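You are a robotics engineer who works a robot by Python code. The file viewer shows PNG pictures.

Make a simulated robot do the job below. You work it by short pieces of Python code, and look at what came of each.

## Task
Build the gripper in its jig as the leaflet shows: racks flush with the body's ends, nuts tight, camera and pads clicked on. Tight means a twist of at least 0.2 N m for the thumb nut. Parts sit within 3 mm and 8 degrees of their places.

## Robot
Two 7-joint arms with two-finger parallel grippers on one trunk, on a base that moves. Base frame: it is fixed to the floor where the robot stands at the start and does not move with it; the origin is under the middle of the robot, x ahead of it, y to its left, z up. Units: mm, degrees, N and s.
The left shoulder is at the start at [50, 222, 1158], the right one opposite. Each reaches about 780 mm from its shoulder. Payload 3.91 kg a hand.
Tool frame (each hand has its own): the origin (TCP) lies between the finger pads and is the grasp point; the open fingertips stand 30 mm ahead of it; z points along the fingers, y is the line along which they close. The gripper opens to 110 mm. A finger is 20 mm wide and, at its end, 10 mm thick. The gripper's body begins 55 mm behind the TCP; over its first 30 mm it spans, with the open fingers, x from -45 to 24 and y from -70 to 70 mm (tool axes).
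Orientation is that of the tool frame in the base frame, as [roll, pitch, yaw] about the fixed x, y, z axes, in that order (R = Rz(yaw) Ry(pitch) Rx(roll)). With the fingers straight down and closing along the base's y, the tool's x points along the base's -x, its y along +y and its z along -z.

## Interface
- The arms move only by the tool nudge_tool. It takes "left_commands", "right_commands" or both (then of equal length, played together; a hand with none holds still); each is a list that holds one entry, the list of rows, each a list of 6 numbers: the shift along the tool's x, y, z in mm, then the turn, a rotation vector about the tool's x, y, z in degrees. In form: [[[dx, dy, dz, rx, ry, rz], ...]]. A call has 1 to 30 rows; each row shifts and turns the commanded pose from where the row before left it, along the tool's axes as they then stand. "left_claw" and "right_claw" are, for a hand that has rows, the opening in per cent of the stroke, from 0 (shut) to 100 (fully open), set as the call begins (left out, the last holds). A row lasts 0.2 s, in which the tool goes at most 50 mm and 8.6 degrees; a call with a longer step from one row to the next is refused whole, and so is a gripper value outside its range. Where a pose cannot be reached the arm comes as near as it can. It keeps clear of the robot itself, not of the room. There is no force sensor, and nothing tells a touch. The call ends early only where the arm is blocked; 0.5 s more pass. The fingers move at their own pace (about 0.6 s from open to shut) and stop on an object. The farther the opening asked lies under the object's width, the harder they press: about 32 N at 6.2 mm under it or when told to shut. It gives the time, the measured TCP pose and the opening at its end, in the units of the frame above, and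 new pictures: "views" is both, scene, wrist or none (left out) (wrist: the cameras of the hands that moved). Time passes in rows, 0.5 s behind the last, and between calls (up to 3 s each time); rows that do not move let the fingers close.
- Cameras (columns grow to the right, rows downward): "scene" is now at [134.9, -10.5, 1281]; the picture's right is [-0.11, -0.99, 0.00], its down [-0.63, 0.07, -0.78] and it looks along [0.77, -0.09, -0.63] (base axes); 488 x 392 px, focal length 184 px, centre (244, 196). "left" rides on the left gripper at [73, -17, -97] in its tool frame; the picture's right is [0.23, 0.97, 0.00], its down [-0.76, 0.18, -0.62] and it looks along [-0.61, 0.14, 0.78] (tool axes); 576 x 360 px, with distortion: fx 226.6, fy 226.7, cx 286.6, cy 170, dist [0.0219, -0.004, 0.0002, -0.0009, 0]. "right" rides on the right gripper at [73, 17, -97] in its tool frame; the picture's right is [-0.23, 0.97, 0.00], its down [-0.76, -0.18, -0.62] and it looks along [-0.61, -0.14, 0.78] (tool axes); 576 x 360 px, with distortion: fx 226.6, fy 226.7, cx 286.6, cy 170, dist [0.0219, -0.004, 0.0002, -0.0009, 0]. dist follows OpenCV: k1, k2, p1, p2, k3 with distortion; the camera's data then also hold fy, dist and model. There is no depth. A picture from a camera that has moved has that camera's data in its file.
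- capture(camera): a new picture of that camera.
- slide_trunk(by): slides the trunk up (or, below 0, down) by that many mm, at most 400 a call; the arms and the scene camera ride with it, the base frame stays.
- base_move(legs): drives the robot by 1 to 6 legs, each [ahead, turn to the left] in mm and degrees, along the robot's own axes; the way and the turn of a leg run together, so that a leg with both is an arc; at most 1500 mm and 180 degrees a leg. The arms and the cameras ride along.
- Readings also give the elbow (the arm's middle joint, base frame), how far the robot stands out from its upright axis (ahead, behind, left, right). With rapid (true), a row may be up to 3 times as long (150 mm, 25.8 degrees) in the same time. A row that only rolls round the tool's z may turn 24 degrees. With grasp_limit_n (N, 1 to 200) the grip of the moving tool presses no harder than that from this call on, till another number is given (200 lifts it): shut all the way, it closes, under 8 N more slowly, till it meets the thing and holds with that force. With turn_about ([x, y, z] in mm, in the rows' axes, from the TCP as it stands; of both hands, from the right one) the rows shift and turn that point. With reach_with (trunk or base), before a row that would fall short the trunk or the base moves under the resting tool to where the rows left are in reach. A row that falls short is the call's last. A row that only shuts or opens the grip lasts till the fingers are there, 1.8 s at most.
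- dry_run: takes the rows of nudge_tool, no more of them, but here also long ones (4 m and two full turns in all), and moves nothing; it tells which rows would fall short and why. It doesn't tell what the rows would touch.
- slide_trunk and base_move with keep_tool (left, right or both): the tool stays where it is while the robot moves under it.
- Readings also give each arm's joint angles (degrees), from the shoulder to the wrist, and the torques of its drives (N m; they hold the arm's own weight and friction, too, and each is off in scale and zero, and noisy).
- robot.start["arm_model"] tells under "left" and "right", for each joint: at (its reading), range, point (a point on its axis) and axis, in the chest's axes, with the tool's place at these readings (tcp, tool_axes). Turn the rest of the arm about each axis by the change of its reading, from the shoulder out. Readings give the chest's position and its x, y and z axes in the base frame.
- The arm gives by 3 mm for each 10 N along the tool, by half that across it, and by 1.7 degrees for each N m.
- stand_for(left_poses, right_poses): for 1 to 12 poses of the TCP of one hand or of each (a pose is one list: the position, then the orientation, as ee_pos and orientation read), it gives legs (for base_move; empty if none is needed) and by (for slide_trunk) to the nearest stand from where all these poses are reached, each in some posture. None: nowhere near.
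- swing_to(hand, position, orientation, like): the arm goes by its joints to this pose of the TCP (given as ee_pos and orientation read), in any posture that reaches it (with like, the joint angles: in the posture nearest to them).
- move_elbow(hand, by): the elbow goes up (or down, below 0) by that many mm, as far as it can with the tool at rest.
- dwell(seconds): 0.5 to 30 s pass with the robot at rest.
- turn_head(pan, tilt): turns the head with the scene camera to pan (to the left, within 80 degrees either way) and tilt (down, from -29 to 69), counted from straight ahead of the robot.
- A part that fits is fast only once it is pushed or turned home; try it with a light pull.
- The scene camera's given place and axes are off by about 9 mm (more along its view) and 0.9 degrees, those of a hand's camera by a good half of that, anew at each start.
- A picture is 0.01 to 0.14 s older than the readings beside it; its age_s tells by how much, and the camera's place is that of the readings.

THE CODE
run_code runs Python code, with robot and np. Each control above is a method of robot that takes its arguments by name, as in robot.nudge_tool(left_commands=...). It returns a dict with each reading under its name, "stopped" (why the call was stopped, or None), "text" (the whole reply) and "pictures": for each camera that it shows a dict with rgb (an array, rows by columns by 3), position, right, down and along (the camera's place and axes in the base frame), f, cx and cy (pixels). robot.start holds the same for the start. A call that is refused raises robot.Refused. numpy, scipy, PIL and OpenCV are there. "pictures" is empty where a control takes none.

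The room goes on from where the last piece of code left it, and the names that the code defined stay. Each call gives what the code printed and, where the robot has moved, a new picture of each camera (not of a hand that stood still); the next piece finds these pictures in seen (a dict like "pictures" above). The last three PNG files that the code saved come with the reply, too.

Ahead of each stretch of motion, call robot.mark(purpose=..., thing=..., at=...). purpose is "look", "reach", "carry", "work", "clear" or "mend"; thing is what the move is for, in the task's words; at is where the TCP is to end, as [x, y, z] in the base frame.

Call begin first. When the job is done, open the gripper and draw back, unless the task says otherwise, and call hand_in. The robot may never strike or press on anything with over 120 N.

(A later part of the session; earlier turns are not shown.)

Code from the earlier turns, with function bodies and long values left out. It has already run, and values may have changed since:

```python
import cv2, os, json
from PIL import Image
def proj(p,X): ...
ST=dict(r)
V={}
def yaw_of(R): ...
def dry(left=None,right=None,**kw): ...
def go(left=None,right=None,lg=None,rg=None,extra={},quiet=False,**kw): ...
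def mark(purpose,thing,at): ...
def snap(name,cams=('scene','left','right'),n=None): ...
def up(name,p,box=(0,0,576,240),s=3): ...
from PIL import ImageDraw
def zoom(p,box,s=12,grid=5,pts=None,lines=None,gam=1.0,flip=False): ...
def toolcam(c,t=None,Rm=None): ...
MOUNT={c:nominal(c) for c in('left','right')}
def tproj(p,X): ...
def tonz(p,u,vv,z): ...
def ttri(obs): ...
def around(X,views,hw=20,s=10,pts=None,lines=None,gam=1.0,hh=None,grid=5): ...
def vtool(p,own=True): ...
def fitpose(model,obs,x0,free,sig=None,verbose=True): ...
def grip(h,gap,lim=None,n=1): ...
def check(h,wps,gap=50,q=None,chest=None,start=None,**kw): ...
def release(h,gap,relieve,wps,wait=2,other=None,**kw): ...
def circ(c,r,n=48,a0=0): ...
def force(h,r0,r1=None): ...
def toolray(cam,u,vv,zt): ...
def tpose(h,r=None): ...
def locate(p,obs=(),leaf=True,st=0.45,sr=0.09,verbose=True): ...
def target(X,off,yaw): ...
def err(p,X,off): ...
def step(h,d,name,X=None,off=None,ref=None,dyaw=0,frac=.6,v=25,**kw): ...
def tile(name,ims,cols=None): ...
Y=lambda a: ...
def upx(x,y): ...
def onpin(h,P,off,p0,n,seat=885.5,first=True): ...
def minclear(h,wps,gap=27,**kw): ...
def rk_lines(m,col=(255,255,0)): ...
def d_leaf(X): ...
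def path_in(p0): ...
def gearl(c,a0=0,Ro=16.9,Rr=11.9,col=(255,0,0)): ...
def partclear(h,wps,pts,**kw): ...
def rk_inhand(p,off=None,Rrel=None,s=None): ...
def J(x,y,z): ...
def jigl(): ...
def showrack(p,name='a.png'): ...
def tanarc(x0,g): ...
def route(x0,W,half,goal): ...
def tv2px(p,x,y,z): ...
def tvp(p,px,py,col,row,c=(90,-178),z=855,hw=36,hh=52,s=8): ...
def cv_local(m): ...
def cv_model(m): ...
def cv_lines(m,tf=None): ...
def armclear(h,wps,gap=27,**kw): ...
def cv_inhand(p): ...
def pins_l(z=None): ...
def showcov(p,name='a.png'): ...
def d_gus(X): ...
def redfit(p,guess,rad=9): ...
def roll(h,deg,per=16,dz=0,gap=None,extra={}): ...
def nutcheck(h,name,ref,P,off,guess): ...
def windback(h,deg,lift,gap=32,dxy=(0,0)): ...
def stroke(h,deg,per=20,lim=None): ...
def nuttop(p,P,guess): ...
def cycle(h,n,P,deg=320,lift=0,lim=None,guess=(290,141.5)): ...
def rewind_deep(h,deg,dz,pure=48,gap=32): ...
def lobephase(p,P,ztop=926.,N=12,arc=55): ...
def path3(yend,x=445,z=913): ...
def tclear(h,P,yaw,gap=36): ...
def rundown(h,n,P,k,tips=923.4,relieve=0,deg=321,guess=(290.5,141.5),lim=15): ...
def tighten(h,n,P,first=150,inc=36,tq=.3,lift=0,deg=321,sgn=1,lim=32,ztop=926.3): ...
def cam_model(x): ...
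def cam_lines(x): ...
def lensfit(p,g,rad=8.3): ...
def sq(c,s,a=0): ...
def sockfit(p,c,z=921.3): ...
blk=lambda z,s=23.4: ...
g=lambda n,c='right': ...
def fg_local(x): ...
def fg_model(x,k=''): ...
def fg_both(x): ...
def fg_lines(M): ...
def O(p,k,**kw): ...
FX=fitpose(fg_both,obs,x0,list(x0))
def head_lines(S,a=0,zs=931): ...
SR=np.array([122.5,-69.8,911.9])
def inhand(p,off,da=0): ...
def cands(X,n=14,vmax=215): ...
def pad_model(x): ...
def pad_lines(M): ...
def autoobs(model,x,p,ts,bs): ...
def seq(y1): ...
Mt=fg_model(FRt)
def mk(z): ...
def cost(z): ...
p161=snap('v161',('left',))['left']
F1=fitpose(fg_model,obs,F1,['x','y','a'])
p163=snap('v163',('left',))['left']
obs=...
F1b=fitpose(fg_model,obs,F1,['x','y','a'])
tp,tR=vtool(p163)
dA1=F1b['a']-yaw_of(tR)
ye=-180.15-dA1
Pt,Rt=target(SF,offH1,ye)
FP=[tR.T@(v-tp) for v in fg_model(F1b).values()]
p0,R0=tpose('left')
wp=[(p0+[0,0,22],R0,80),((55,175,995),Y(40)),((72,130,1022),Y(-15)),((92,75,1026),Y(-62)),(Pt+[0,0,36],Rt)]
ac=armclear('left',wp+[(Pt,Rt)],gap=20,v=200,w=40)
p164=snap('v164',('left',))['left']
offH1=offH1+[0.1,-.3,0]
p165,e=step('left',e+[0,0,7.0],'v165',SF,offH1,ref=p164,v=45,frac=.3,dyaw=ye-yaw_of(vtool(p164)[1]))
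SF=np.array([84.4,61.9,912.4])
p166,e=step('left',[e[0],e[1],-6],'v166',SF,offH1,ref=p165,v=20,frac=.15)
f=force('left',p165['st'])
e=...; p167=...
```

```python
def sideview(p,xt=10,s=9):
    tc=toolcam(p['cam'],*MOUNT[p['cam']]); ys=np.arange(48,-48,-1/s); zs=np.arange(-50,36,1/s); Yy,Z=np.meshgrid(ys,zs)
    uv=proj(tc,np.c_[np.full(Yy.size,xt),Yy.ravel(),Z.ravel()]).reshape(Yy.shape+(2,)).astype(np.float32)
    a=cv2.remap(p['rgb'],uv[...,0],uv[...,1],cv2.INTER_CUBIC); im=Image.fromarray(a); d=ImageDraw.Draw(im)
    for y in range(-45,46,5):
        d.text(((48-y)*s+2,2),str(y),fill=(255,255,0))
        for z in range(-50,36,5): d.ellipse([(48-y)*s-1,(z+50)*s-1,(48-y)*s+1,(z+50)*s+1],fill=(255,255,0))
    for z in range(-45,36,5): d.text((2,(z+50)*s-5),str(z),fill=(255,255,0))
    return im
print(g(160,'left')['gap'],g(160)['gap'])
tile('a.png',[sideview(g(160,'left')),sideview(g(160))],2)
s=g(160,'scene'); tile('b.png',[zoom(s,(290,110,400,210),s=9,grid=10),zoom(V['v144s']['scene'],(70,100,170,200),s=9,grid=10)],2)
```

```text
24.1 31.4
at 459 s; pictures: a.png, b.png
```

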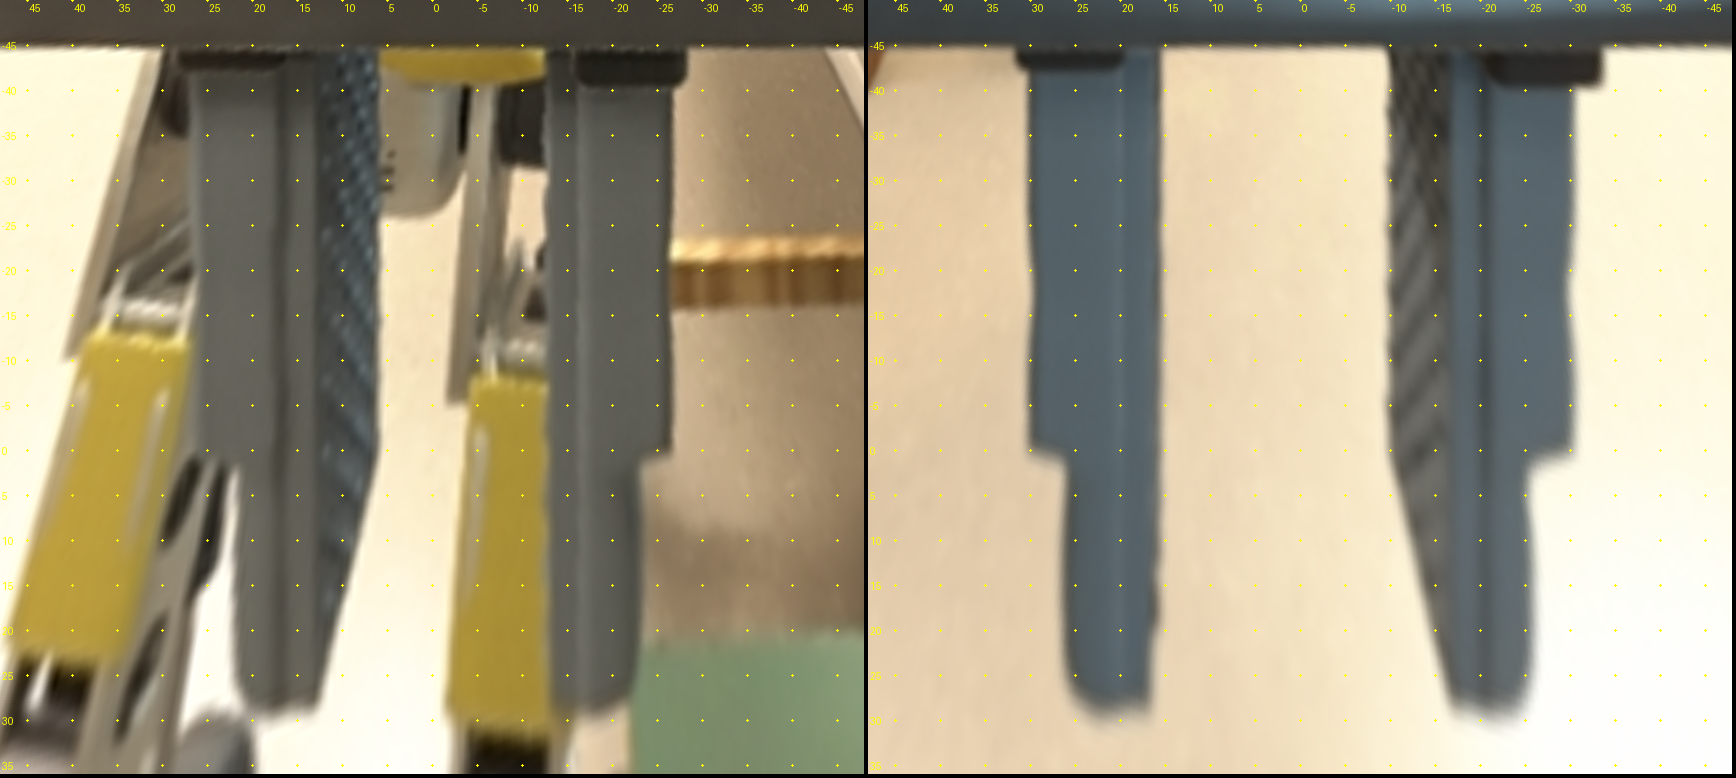

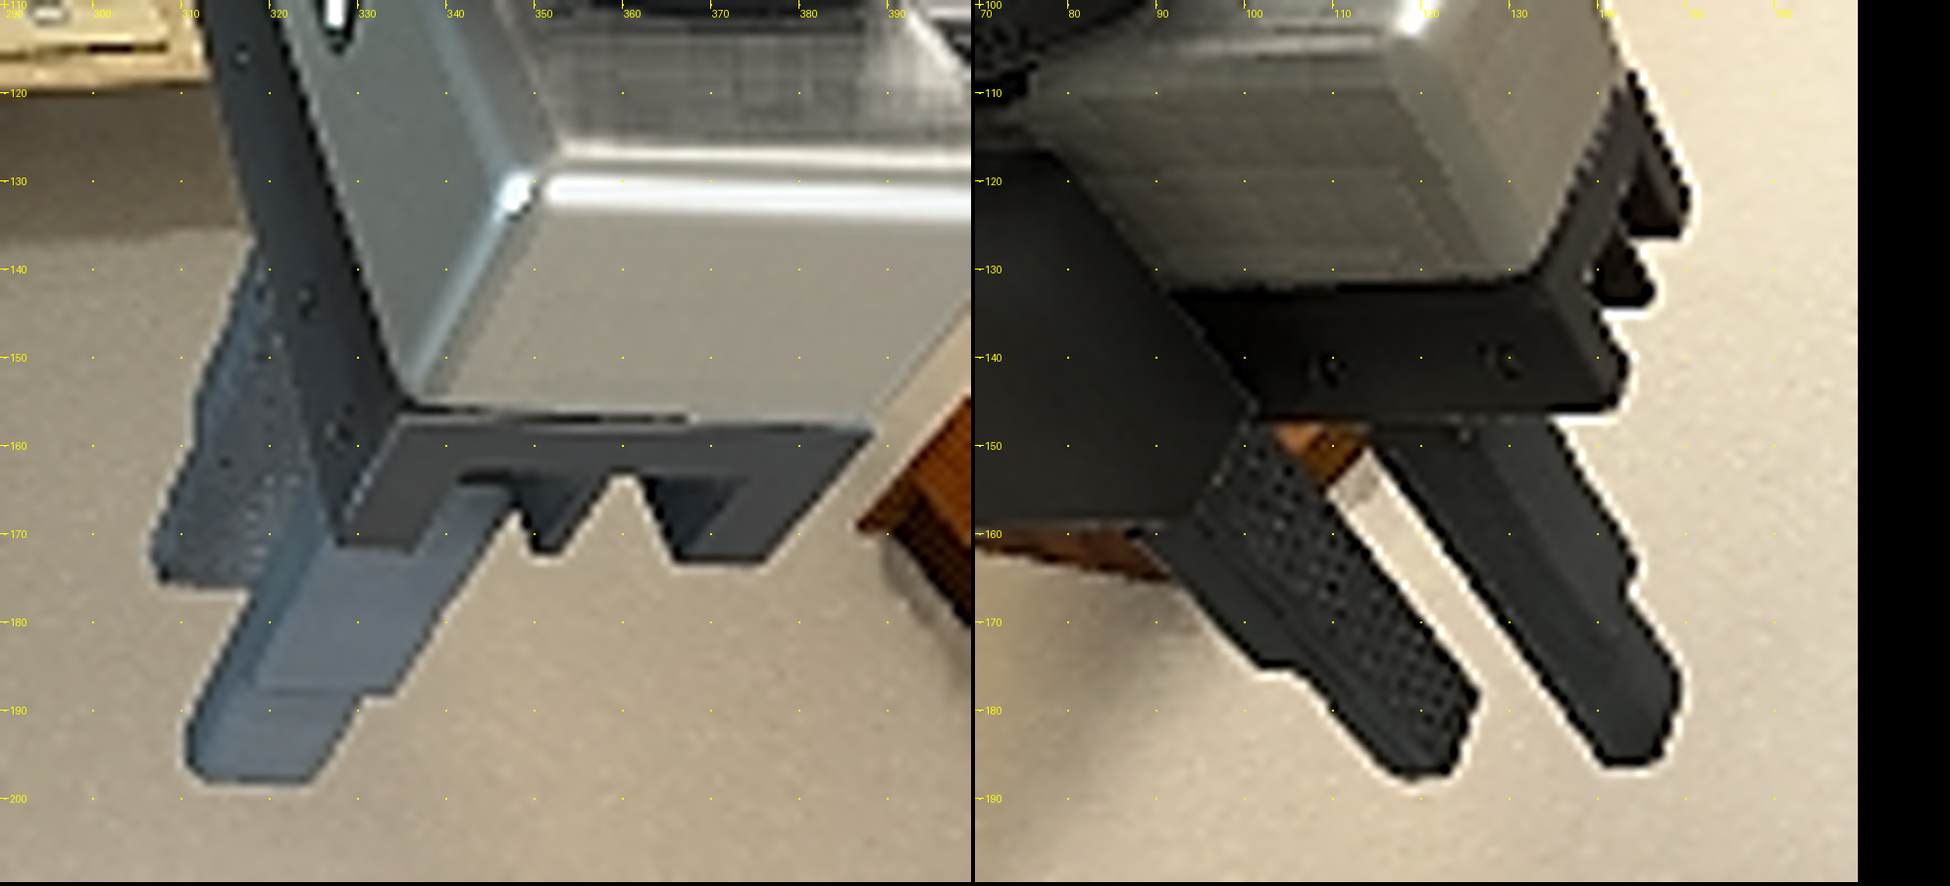

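```python
p0,R0=tpose('left')
mark('clear','finger',p0+[0,0,35])
release('left',42,[0,0,1.4],[(p0+[0,0,35],R0)],v=90,wait=3)
p168=snap('v168',('left',))['left']; locate(p168)
FLt=dict(FX,x=84.6,y=62,z=913.4,a=179.85,rx=-8.9,ry=-7.8)
up('a.png',p168)
tile('b.png',around([98,42,940],[p168],hw=48,s=9,gam=.9,lines=fg_lines(fg_model(FLt))+head_lines(SF))+around([112,-50,940],[p168],hw=32,s=13,gam=.9,lines=fg_lines(Mt)+head_lines(SR)),2)
for nm,gs in(('n1',[69,261.3,865.5]),('n2',[114,241.5,865.5])):
    ob=[]
    for p in (g(160,'left'),p161,p163,g(48,'left'),g(19,'left')):
        uv=tproj(p,gs)[0]
        try:
            hh=redfit(p,uv,5); print(nm,p['name'],np.round(uv,1),np.round(hh,1),tonz(p,*hh[:2],865.6))
        except Exception as ex: pass
```

```text
left [104.11, 34.57, 1021.48] read [ 105.1   34.2 1021.5] yaw -90.69 z-axis [-0.14, 0.25] gap 41.7 
   q [95.2, 57.1, -87.5, 90.8, -86.8, 96.9, -140.4] tq [10.72, -1.36, 5.87, -0.22, -0.13, -0.03, 0.19] elb [ 274.1  265.2 1177.5]
t 460.7 stopped None base [-156.   544.6] -96.4 chest [-158.5  541.8 1159.9]
('v168', 'left') n 96 corr [-0.2 -0.6 -0.3] rms 0.17 pts [] tool [103.89, 33.99, 1021.15]
n1 v160 [205.8  85.7] [206.2  85.6   2.3] [ 68.5 261.  865.6]
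n1 v161 [259.7 170. ] [260.4 170.    2.4] [ 68.2 261.3 865.6]
n1 v163 [261.3 190. ] [264.  190.8   3.7] [ 66.4 262.2 865.6]
n1 v48 [278.9  63.5] [278.9  63.    2.4] [ 68.5 261.1 865.6]
n1 v19 [483.2 162.8] [484.3 162.5   2.1] [ 68.1 262.  865.6]
n2 v160 [169.   62.6] [168.5  62.7   2.5] [114.5 241.7 865.6]
n2 v161 [213.6 154.1] [213.  154.7   2.9] [114.7 242.1 865.6]
n2 v163 [210.2 174. ] [209.2 174.4   2.9] [115.  241.9 865.6]
n2 v48 [254.8  90.9] [255.   91.4   2.1] [114.5 242.  865.6]
n2 v19 [442.2 180.9] [442.7 181.4   1.9] [114.3 242.8 865.6]
at 461 s; pictures: scene, left, a.png, b.png
```

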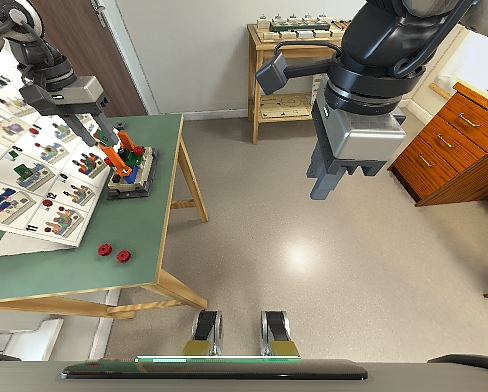

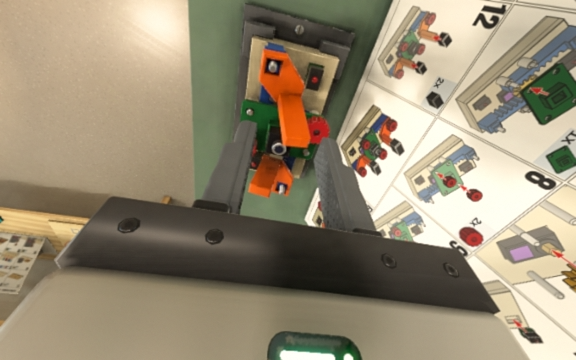

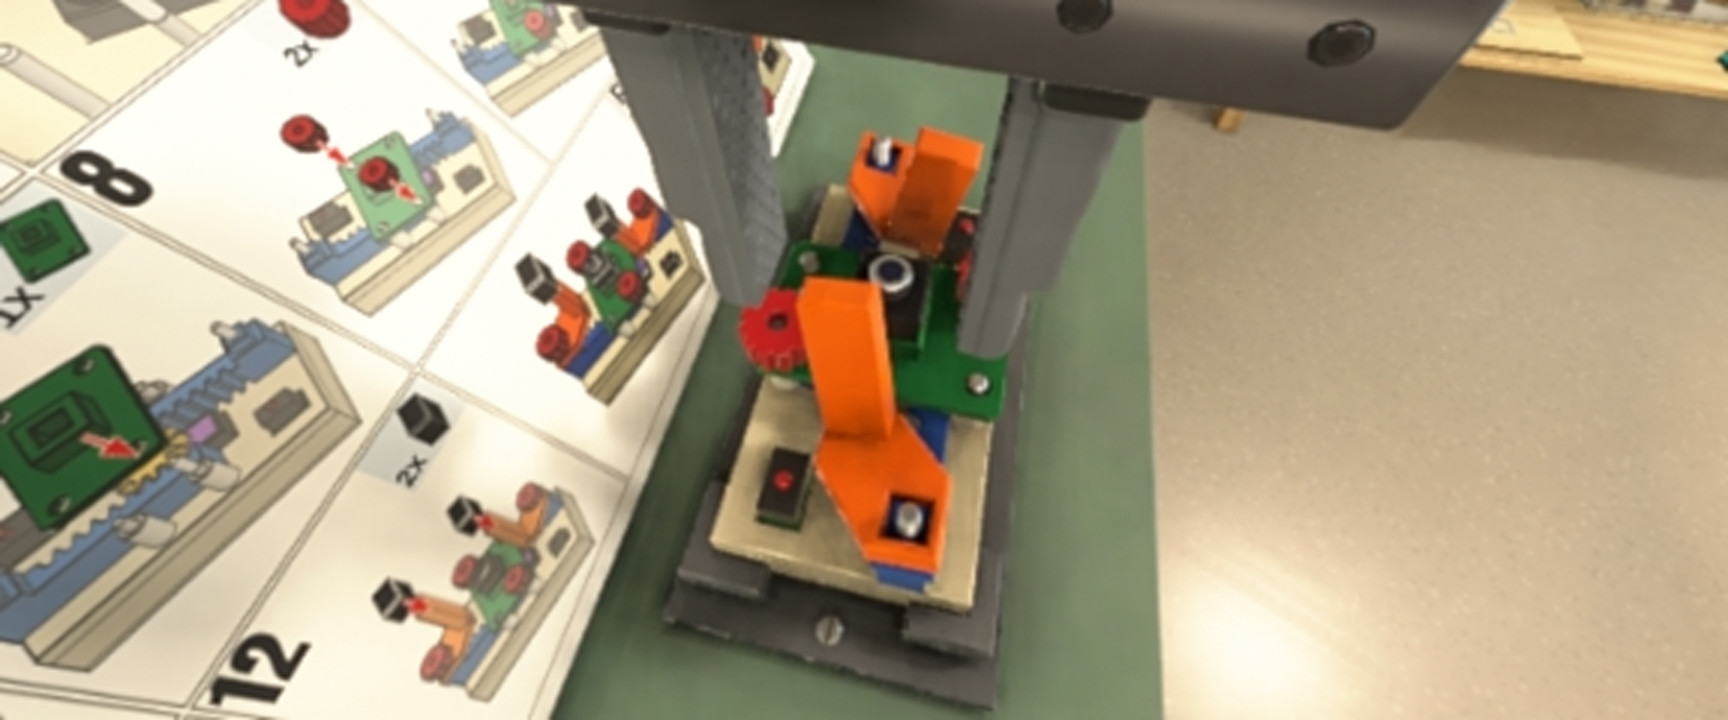

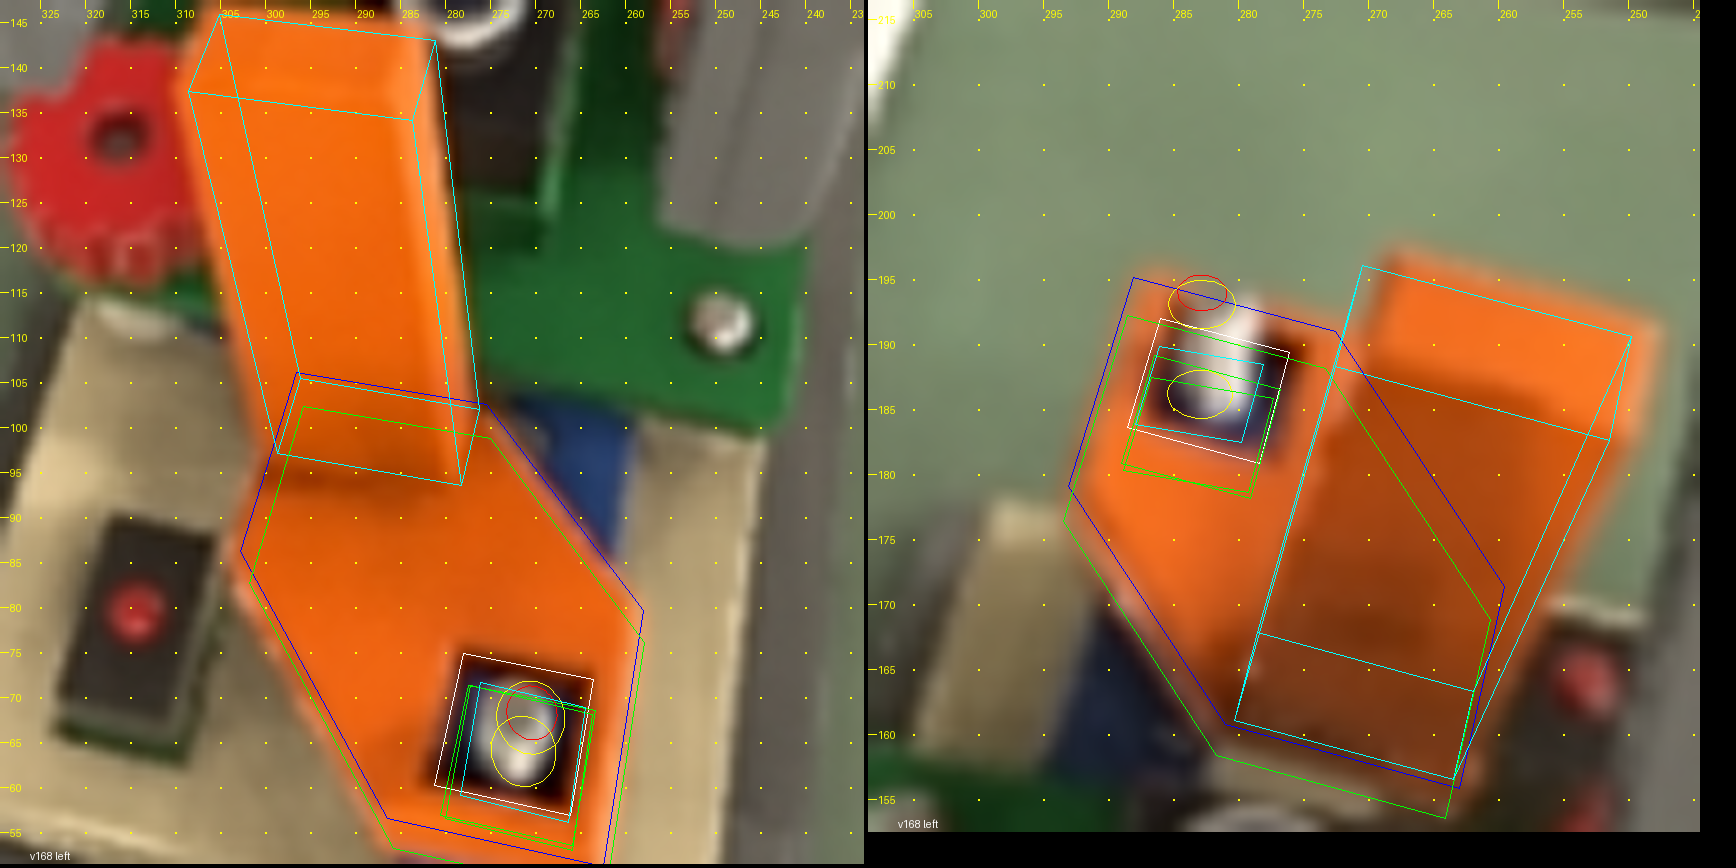

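```python
N2=np.array([114.5,241.9,865.6]); N1=np.array([68.4,261.1,865.6])
wp=[((95,110,1020),Y(-58)),((105,205,975),Y(-15)),((N2[0],N2[1],913),Y(15))]
A=wp+[((N2[0],N2[1],888),Y(15))]
ac=armclear('left',A,gap=38,v=200,w=40); print(ac,minclear('left',A,gap=38,v=200,w=40)); check('left',A,gap=38,v=200,w=40)
assert ac[0].min()>15 and 'every row' in dry(left=A,v=200,w=40)
mark('reach','thumb nut',N2+[0,0,22.7])
go(left=wp,v=200,w=40,lg=37)
p169=snap('v169',('left',))['left']; locate(p169)
h0=redfit(p169,tproj(p169,N2)[0]); N2b=tonz(p169,*h0[:2],865.6); print(h0,N2b)
up('a.png',p169)
```

```text
(array([ 32.4,  51. , 172.6]), array([ 102.,   54., 1021.])) [ 51.  114.5 241.9 888. ]
left ik err 0.1 0.0 clear arm/tool/wall [ 32.4  51.  172.6] joint margins [74. 60. 46.  5. 58. 18. 32.] end q [  80.   87. -101.  138. -106.   77.  -15.] elbow [ 346.7  398.  1149.7]
rows 16 every row is in reach
left [115.32, 241.41, 913.89] read [116.4 241.4 913.9] yaw 14.68 z-axis [0.15, 0.12] gap 36.7 
   q [78.8, 87.9, -93.4, 139.5, -101.4, 81.1, -16.2] tq [4.18, 1.58, 4.53, 0.86, -0.05, -0.14, 0.11] elb [ 347.2  403.2 1153.6]
t 464.3 stopped None base [-156.   544.6] -96.4 chest [-158.4  541.8 1159.9]
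('v169', 'left') n 18 corr [-0.3 -0.2 -0.1] rms 0.15 pts [] tool [114.91, 241.17, 913.72]
(np.float64(287.97776726584675), np.float64(129.06527909176918), np.float64(4.323408825454148)) [114.3 242.  865.6]
at 464 s; pictures: scene, left, a.png
```

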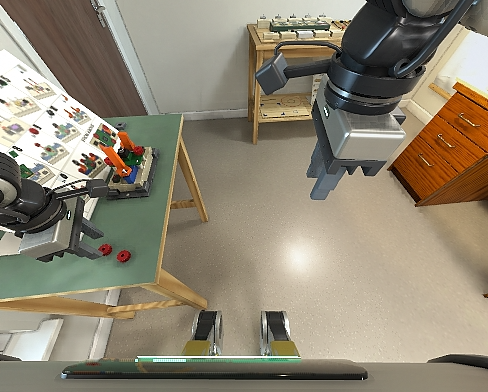

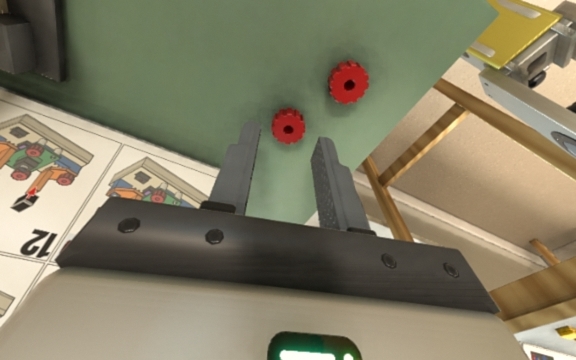

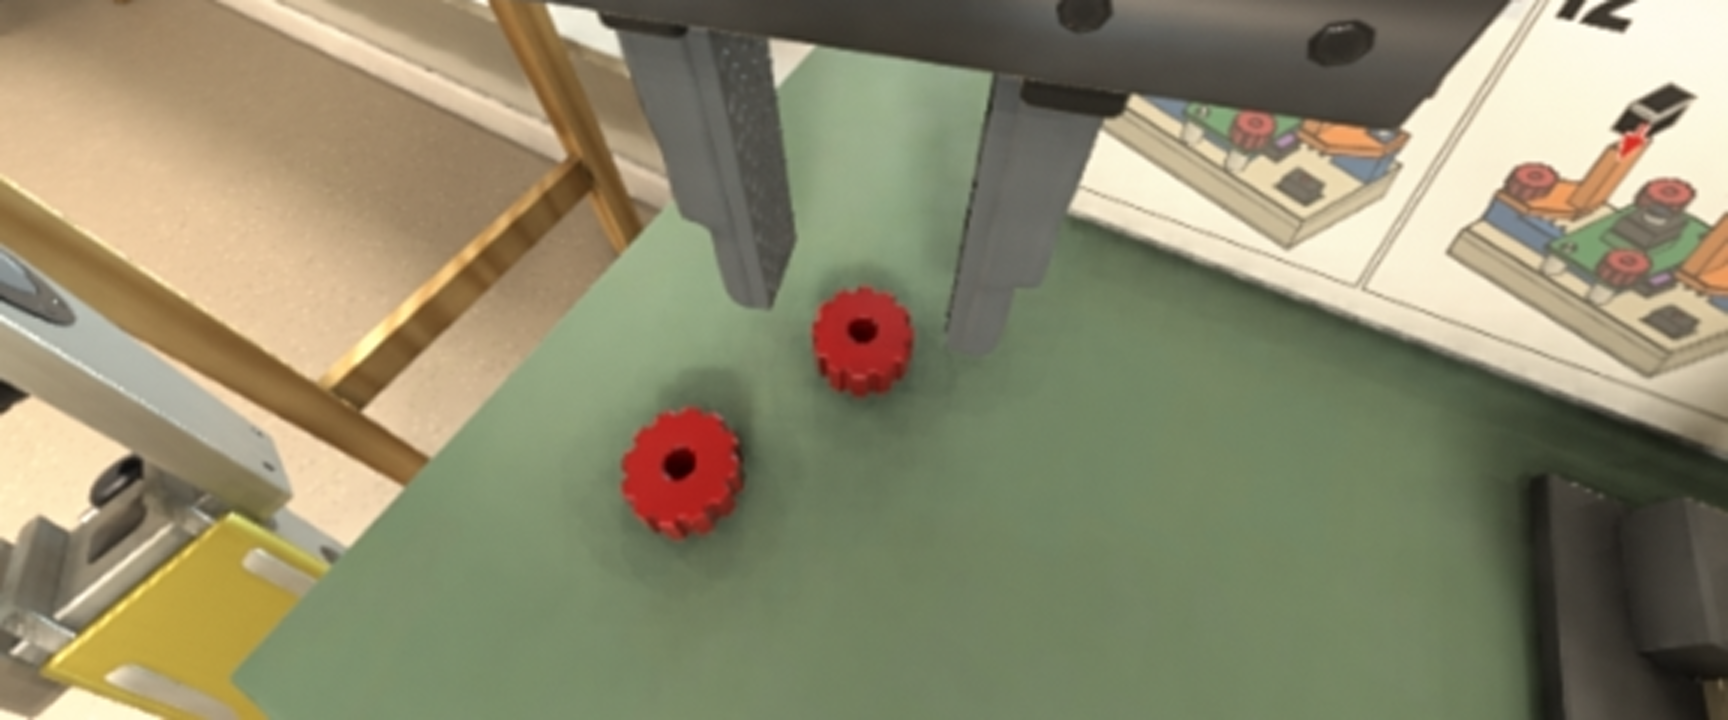

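```python
offN2=np.array([0,0,23.5]); e=err(p169,N2b,offN2)
p170,e=step('left',e,'v170',N2b,offN2,ref=p169,v=45,frac=.4)
assert np.hypot(*e[:2])<2.2 and abs(e[2])<2
grip('left',0,lim=30)
p171=snap('v171',('left',))['left']; locate(p171); zt=vtool(p171)[0][2]-865.6
hN=redfit(p171,tproj(p171,N2b)[0],10); o_=toolray('left',*hN[:2],zt); print(hN,o_)
offB=np.array([o_[0],o_[1],zt+14.8]); SFt=np.array([85.5,62.0,931.])
p0,R0=tpose('left')
wp=[(p0+[0,0,20],R0,80),((104,205,975),Y(45)),((88,125,1002),Y(85)),((SFt[0],SFt[1],998),Y(120))]
ac=armclear('left',wp+[((SFt[0],SFt[1],958),Y(120))],gap=24,v=200,w=40); print(ac,minclear('left',wp,gap=24,v=200,w=40))
assert ac[0].min()>14 and 'every row' in dry(left=wp,v=200,w=40) and 22<ST['left_finger_gap']<25.5
mark('carry','thumb nut',[SFt[0],SFt[1],961])
go(left=wp,v=200,w=40)
p172=snap('v172',('left',))['left']; locate(p172); print(redfit(p172,hN[:2],10)); e=err(p172,SFt,offB)
up('a.png',p172)
tile('b.png',around(SFt+[0,0,5],[p172],hw=42,s=11,lines=head_lines(SFt)[:3]+fg_lines(fg_model(FLt)))+around(SFt+[0,0,5],[p172],hw=42,s=11,gam=.8),2)
```

```text
part at [114.93, 241.21, 890.22] yaw 14.71 error [-0.63, 0.79, -24.62]
left [115.03, 241.46, 889.59] read [115.8 241.6 889.1] yaw 14.60 z-axis [0.11, 0.16] gap 36.7 
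   q [75.4, 86.5, -95.7, 138.1, -106.0, 77.4, -15.5] tq [4.67, 1.65, 3.54, 1.43, -0.11, -0.11, 0.07] elb [ 344.1  397.8 1145.7]
t 465.6 stopped None base [-156.   544.6] -96.4 chest [-158.5  541.7 1159.9]
('v170', 'left') n 5 corr [-0.6 -0.3  0.3] rms 0.26 pts [] tool [114.47, 241.07, 889.82]
part at [114.5, 241.1, 866.32] yaw 14.56 error [-0.19, 0.9, -0.72]
force ([0.0, -0.4, 1.9], 0.05)
left [115.0, 241.52, 889.56] read [115.8 241.6 889. ] yaw 14.60 z-axis [0.1, 0.15] gap 23.4 
   q [75.4, 86.5, -95.7, 138.1, -106.0, 77.4, -15.5] tq [4.18, 1.35, 4.17, 1.97, -0.1, -0.04, 0.11] elb [ 344.1  397.8 1145.7]
t 466.2 stopped None base [-156.   544.6] -96.4 chest [-158.5  541.8 1159.9]
('v171', 'left') n 5 corr [-0.6 -0.3  0.2] rms 0.26 pts [] tool [114.44, 241.12, 889.77]
(np.float64(286.77208121827414), np.float64(147.06954314720812), np.float64(4.263326848808343)) [-0.   0.1 24.2]
(array([ 17. ,  52.8, 172.6]), array([ 86.,  62., 958.])) [ 52.8 115.  241.5 889.6]
rows 17 every row is in reach
left [85.18, 61.46, 997.79] read [ 85.6  60.9 998.2] yaw 120.14 z-axis [-0.14, -0.32] gap 23.4 
   q [89.2, 59.6, -84.1, 100.3, -89.6, 94.8, 77.4] tq [10.25, -0.25, 5.59, -0.09, -0.17, -0.03, 0.11] elb [ 281.8  269.  1159.5]
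t 470.1 stopped None base [-156.   544.6] -96.4 chest [-158.6  540.9 1160.4]
('v172', 'left') n 62 corr [0.2 0.5 0.2] rms 0.12 pts [] tool [85.3, 62.08, 998.08]
(np.float64(286.59211406077844), np.float64(148.1028449274407), np.float64(4.860097840172777))
part at [85.1, 61.84, 959.12] yaw 120.20 error [0.4, 0.16, -28.12]
at 470 s; pictures: scene, left, a.png, b.png
```

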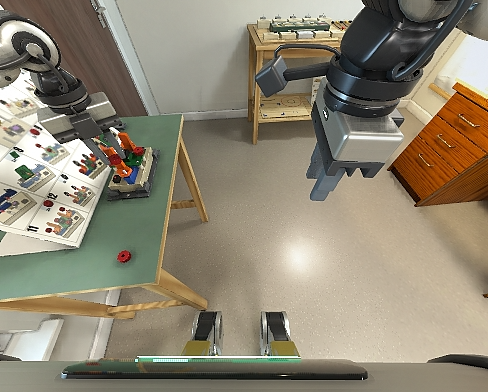

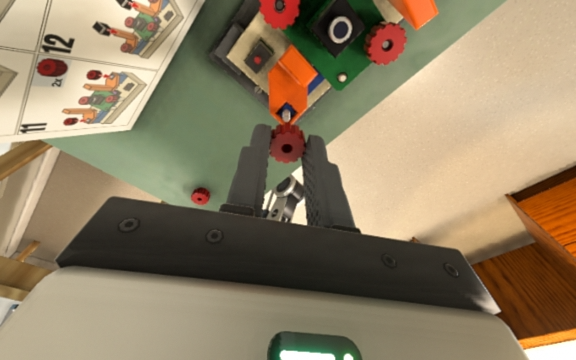

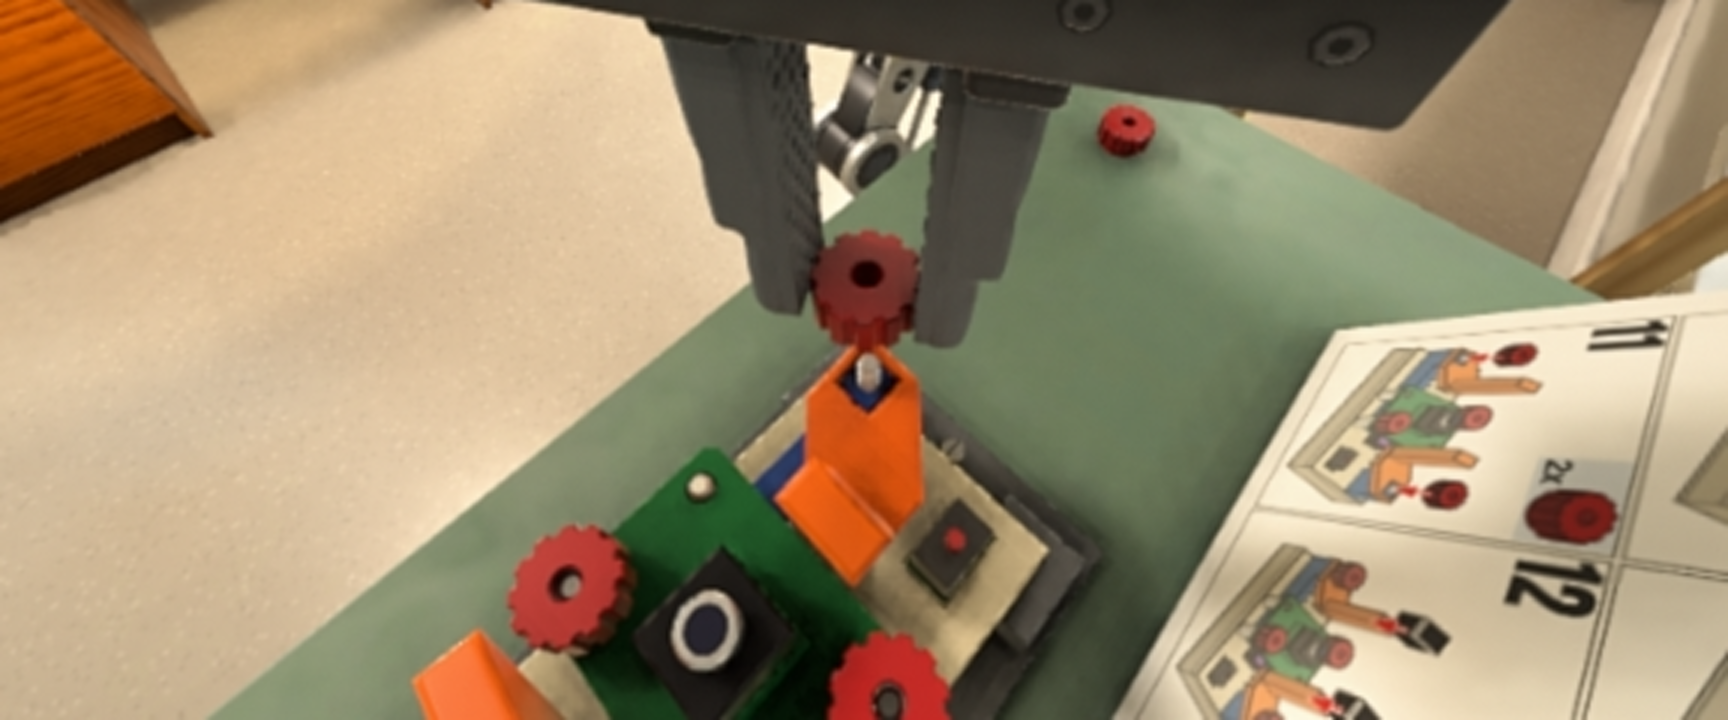

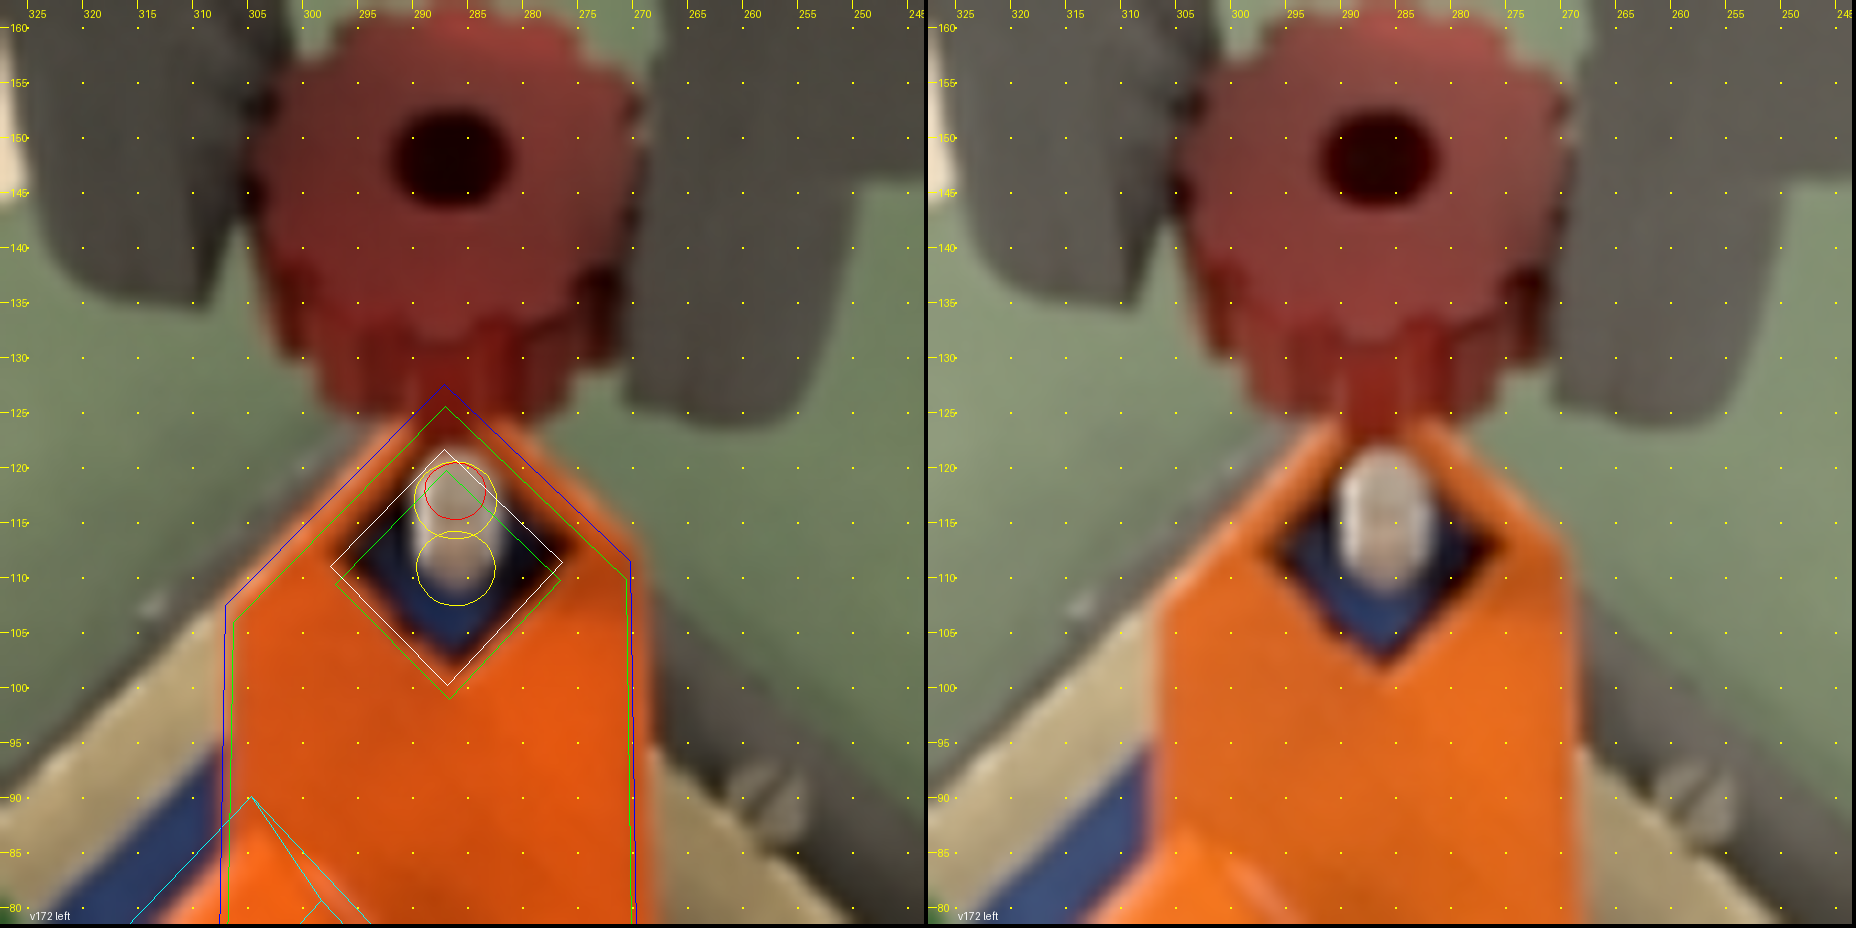

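```python
hN=redfit(p172,hN[:2],10); print(toolray('left',*hN[:2],24.2))
X,er=ttri([(p168,272.3,68.7),(p172,286.2,119.2)]); print(X,er)
LL=lambda X:[(circ(X,2.2),(255,0,0)),(circ(X-[0,0,1.2],3.1),(255,255,0))]
tile('b.png',around(X,[p168,p172,p167],hw=12,s=26,lines=LL(X),gam=1.3),3)
```

```text
[-0.8  0.2 24.2]
[ 85.6  62.2 933.1] [0.4, 0.4]
at 470 s; pictures: b.png
```

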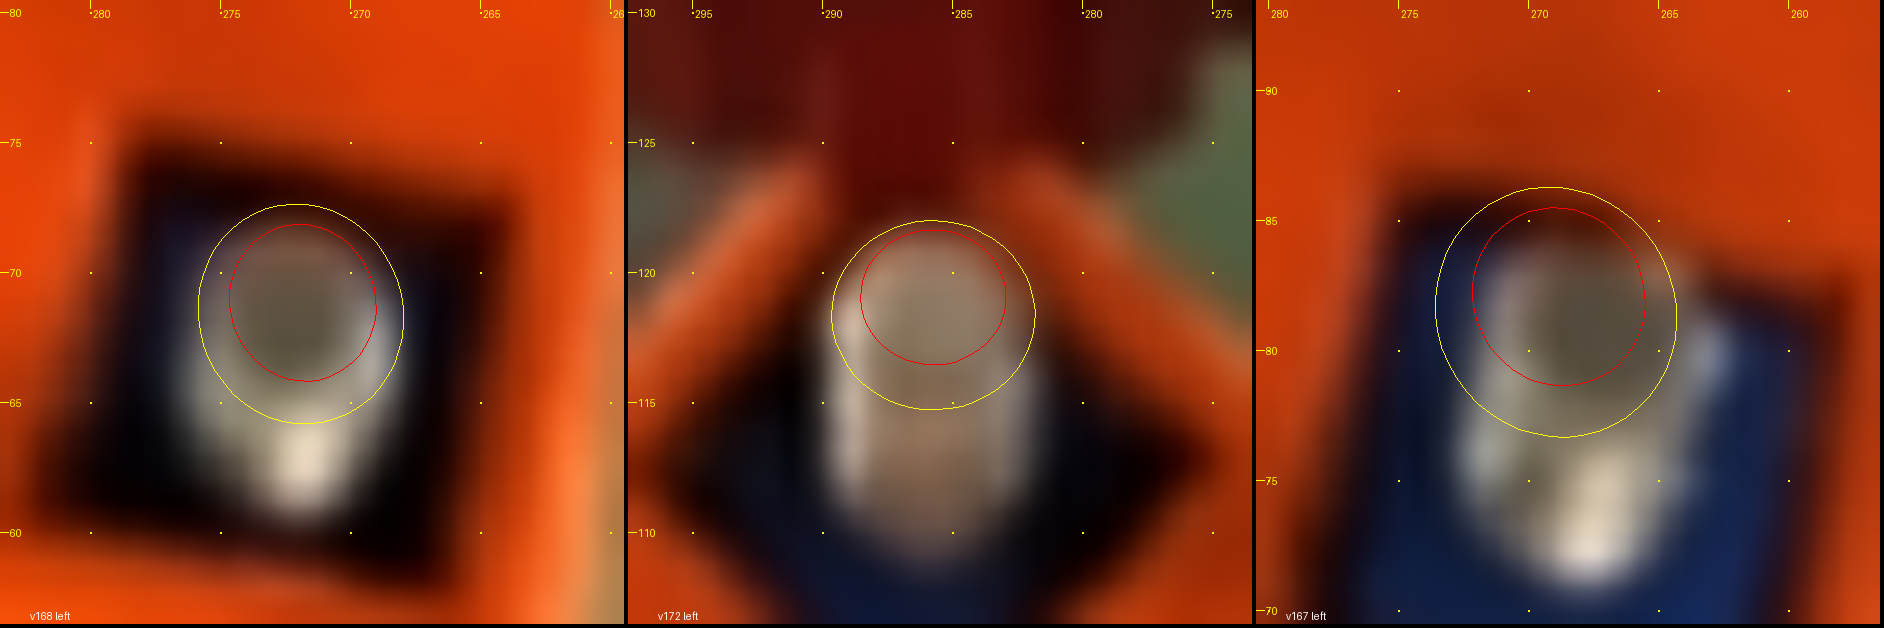

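```python
SFt=np.array([85.5,62.3,932.2]); offB=np.array([-.6,.2,38.8])
e=err(p172,SFt,offB)
p173,e=step('left',e+[0,0,1.5],'v173',SFt,offB,ref=p172,v=50,frac=.6)
assert np.hypot(*e[:2])<2.2 and e[2]<0.5
p174,e=step('left',e+[0,0,-4.5],'v174',SFt,offB,ref=p173,v=20,frac=.15)
print(redfit(p174,hN[:2],10))
up('a.png',p174)
```

```text
part at [84.7, 62.3, 959.28] yaw 120.20 error [0.8, 0.0, -27.08]
left [86.74, 62.99, 970.89] read [ 87.2  62.7 971.2] yaw 120.04 z-axis [-0.2, -0.3] gap 23.4 
   q [86.2, 60.0, -85.1, 100.7, -91.6, 91.6, 77.1] tq [9.69, 0.23, 5.42, 0.84, -0.16, -0.17, 0.18] elb [ 285.6  273.3 1154.8]
t 471.4 stopped None base [-156.   544.6] -96.4 chest [-158.5  540.8 1160.4]
('v173', 'left') n 50 corr [-0.1 -0.1  0.8] rms 0.16 pts [] tool [86.55, 62.9, 971.8]
part at [85.91, 63.17, 933.0] yaw 120.08 error [-0.41, -0.87, -0.8]
force ([0.8, 0.1, 1.1], -0.06)
left [86.41, 61.62, 966.1] read [ 87.3  61.9 965.4] yaw 120.12 z-axis [-0.16, -0.27] gap 23.4 
   q [85.6, 59.8, -85.3, 100.4, -92.0, 90.9, 77.0] tq [9.89, 0.66, 5.24, 0.42, -0.18, -0.19, 0.2] elb [ 282.1  274.2 1147.7]
t 472.3 stopped None base [-156.   544.6] -96.4 chest [-158.6  540.9 1160.4]
('v174', 'left') n 51 corr [-0.1  0.   0.6] rms 0.16 pts [] tool [86.31, 61.74, 966.8]
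part at [85.66, 62.01, 928.0] yaw 120.07 error [-0.16, 0.29, 4.2]
force ([-0.3, 0.3, 0.3], -0.03)
(np.float64(286.63641752929914), np.float64(148.08071503488532), np.float64(4.847929022286989))
at 472 s; pictures: scene, left, a.png
```

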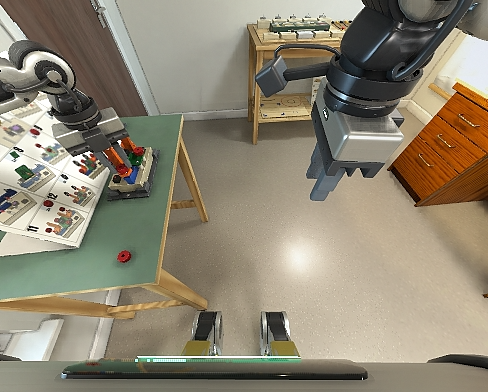

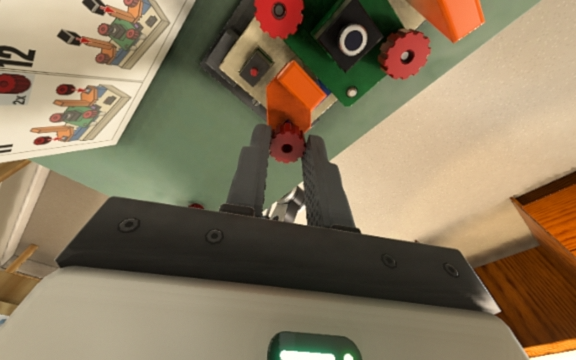

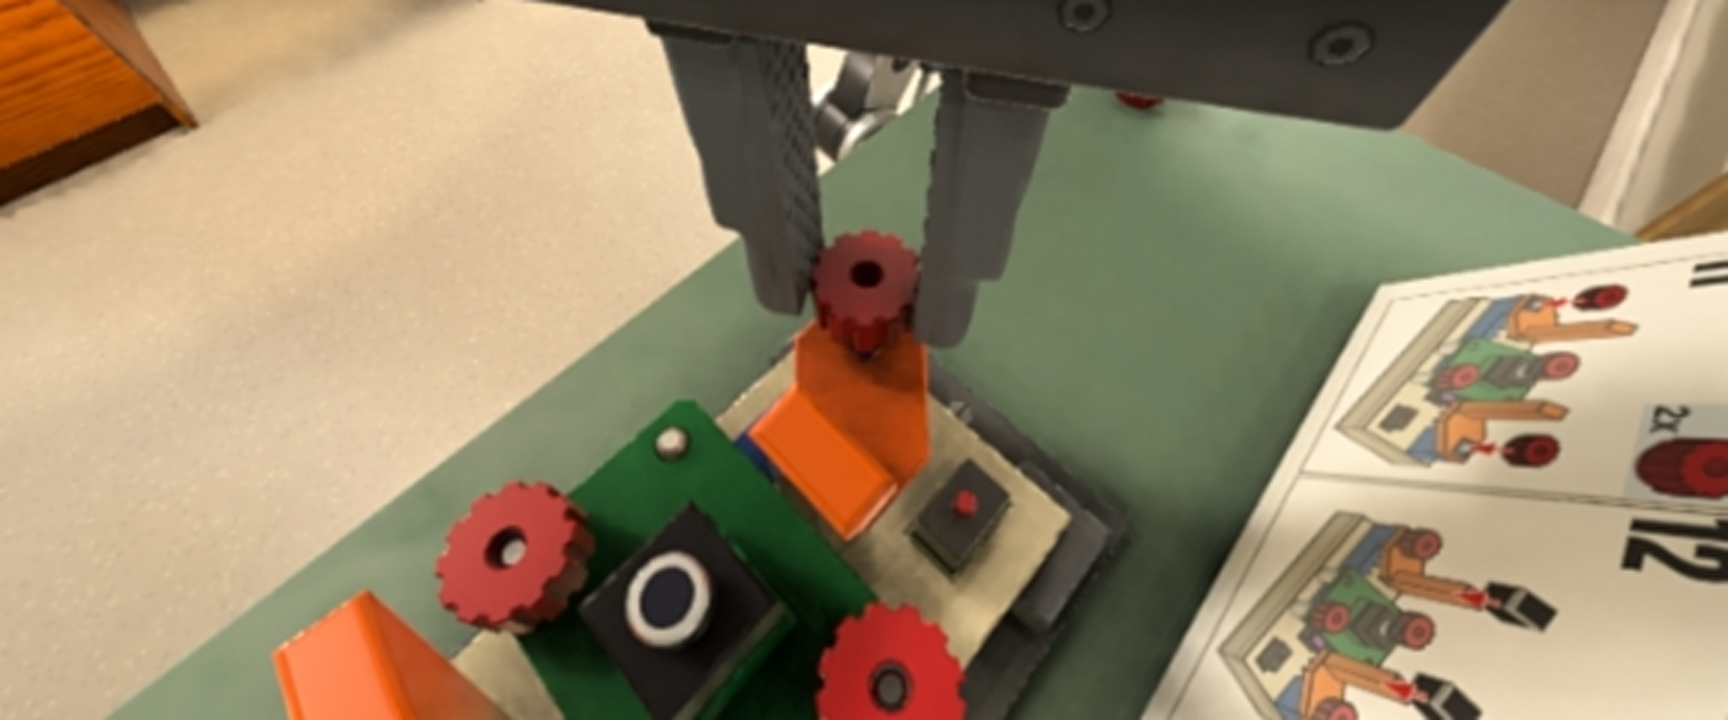

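```python
p175,e=step('left',[-.1,.1,-4.4],'v175',SFt,offB,ref=p173,v=20,frac=.15)
print(redfit(p175,hN[:2],10))
tile('b.png',around([100,42,945],[p175],hw=52,s=9,gam=1.,lines=fg_lines(fg_model(FLt)))+around([100,42,945],[p175],hw=52,s=9,gam=1.),2)
```

```text
left [86.97, 61.14, 962.92] read [ 88.6  61.5 962.9] yaw 120.13 z-axis [-0.19, -0.25] gap 23.4 
   q [85.3, 59.7, -85.5, 100.1, -92.3, 90.5, 76.8] tq [10.12, 0.04, 5.54, -0.02, -0.12, 0.05, 0.12] elb [ 282.5  274.5 1148.7]
t 473.1 stopped None base [-156.   544.6] -96.4 chest [-158.6  540.9 1160.4]
('v175', 'left') n 49 corr [-0.5 -0.1  0.3] rms 0.16 pts [] tool [86.37, 61.08, 963.28]
part at [85.71, 61.35, 924.48] yaw 120.09 error [-0.21, 0.95, 7.72]
force ([-1.0, -0.6, -1.1], 0.05)
(np.float64(286.6624463331289), np.float64(148.15210724612282), np.float64(4.872807521736605))
at 473 s; pictures: scene, left, b.png
```

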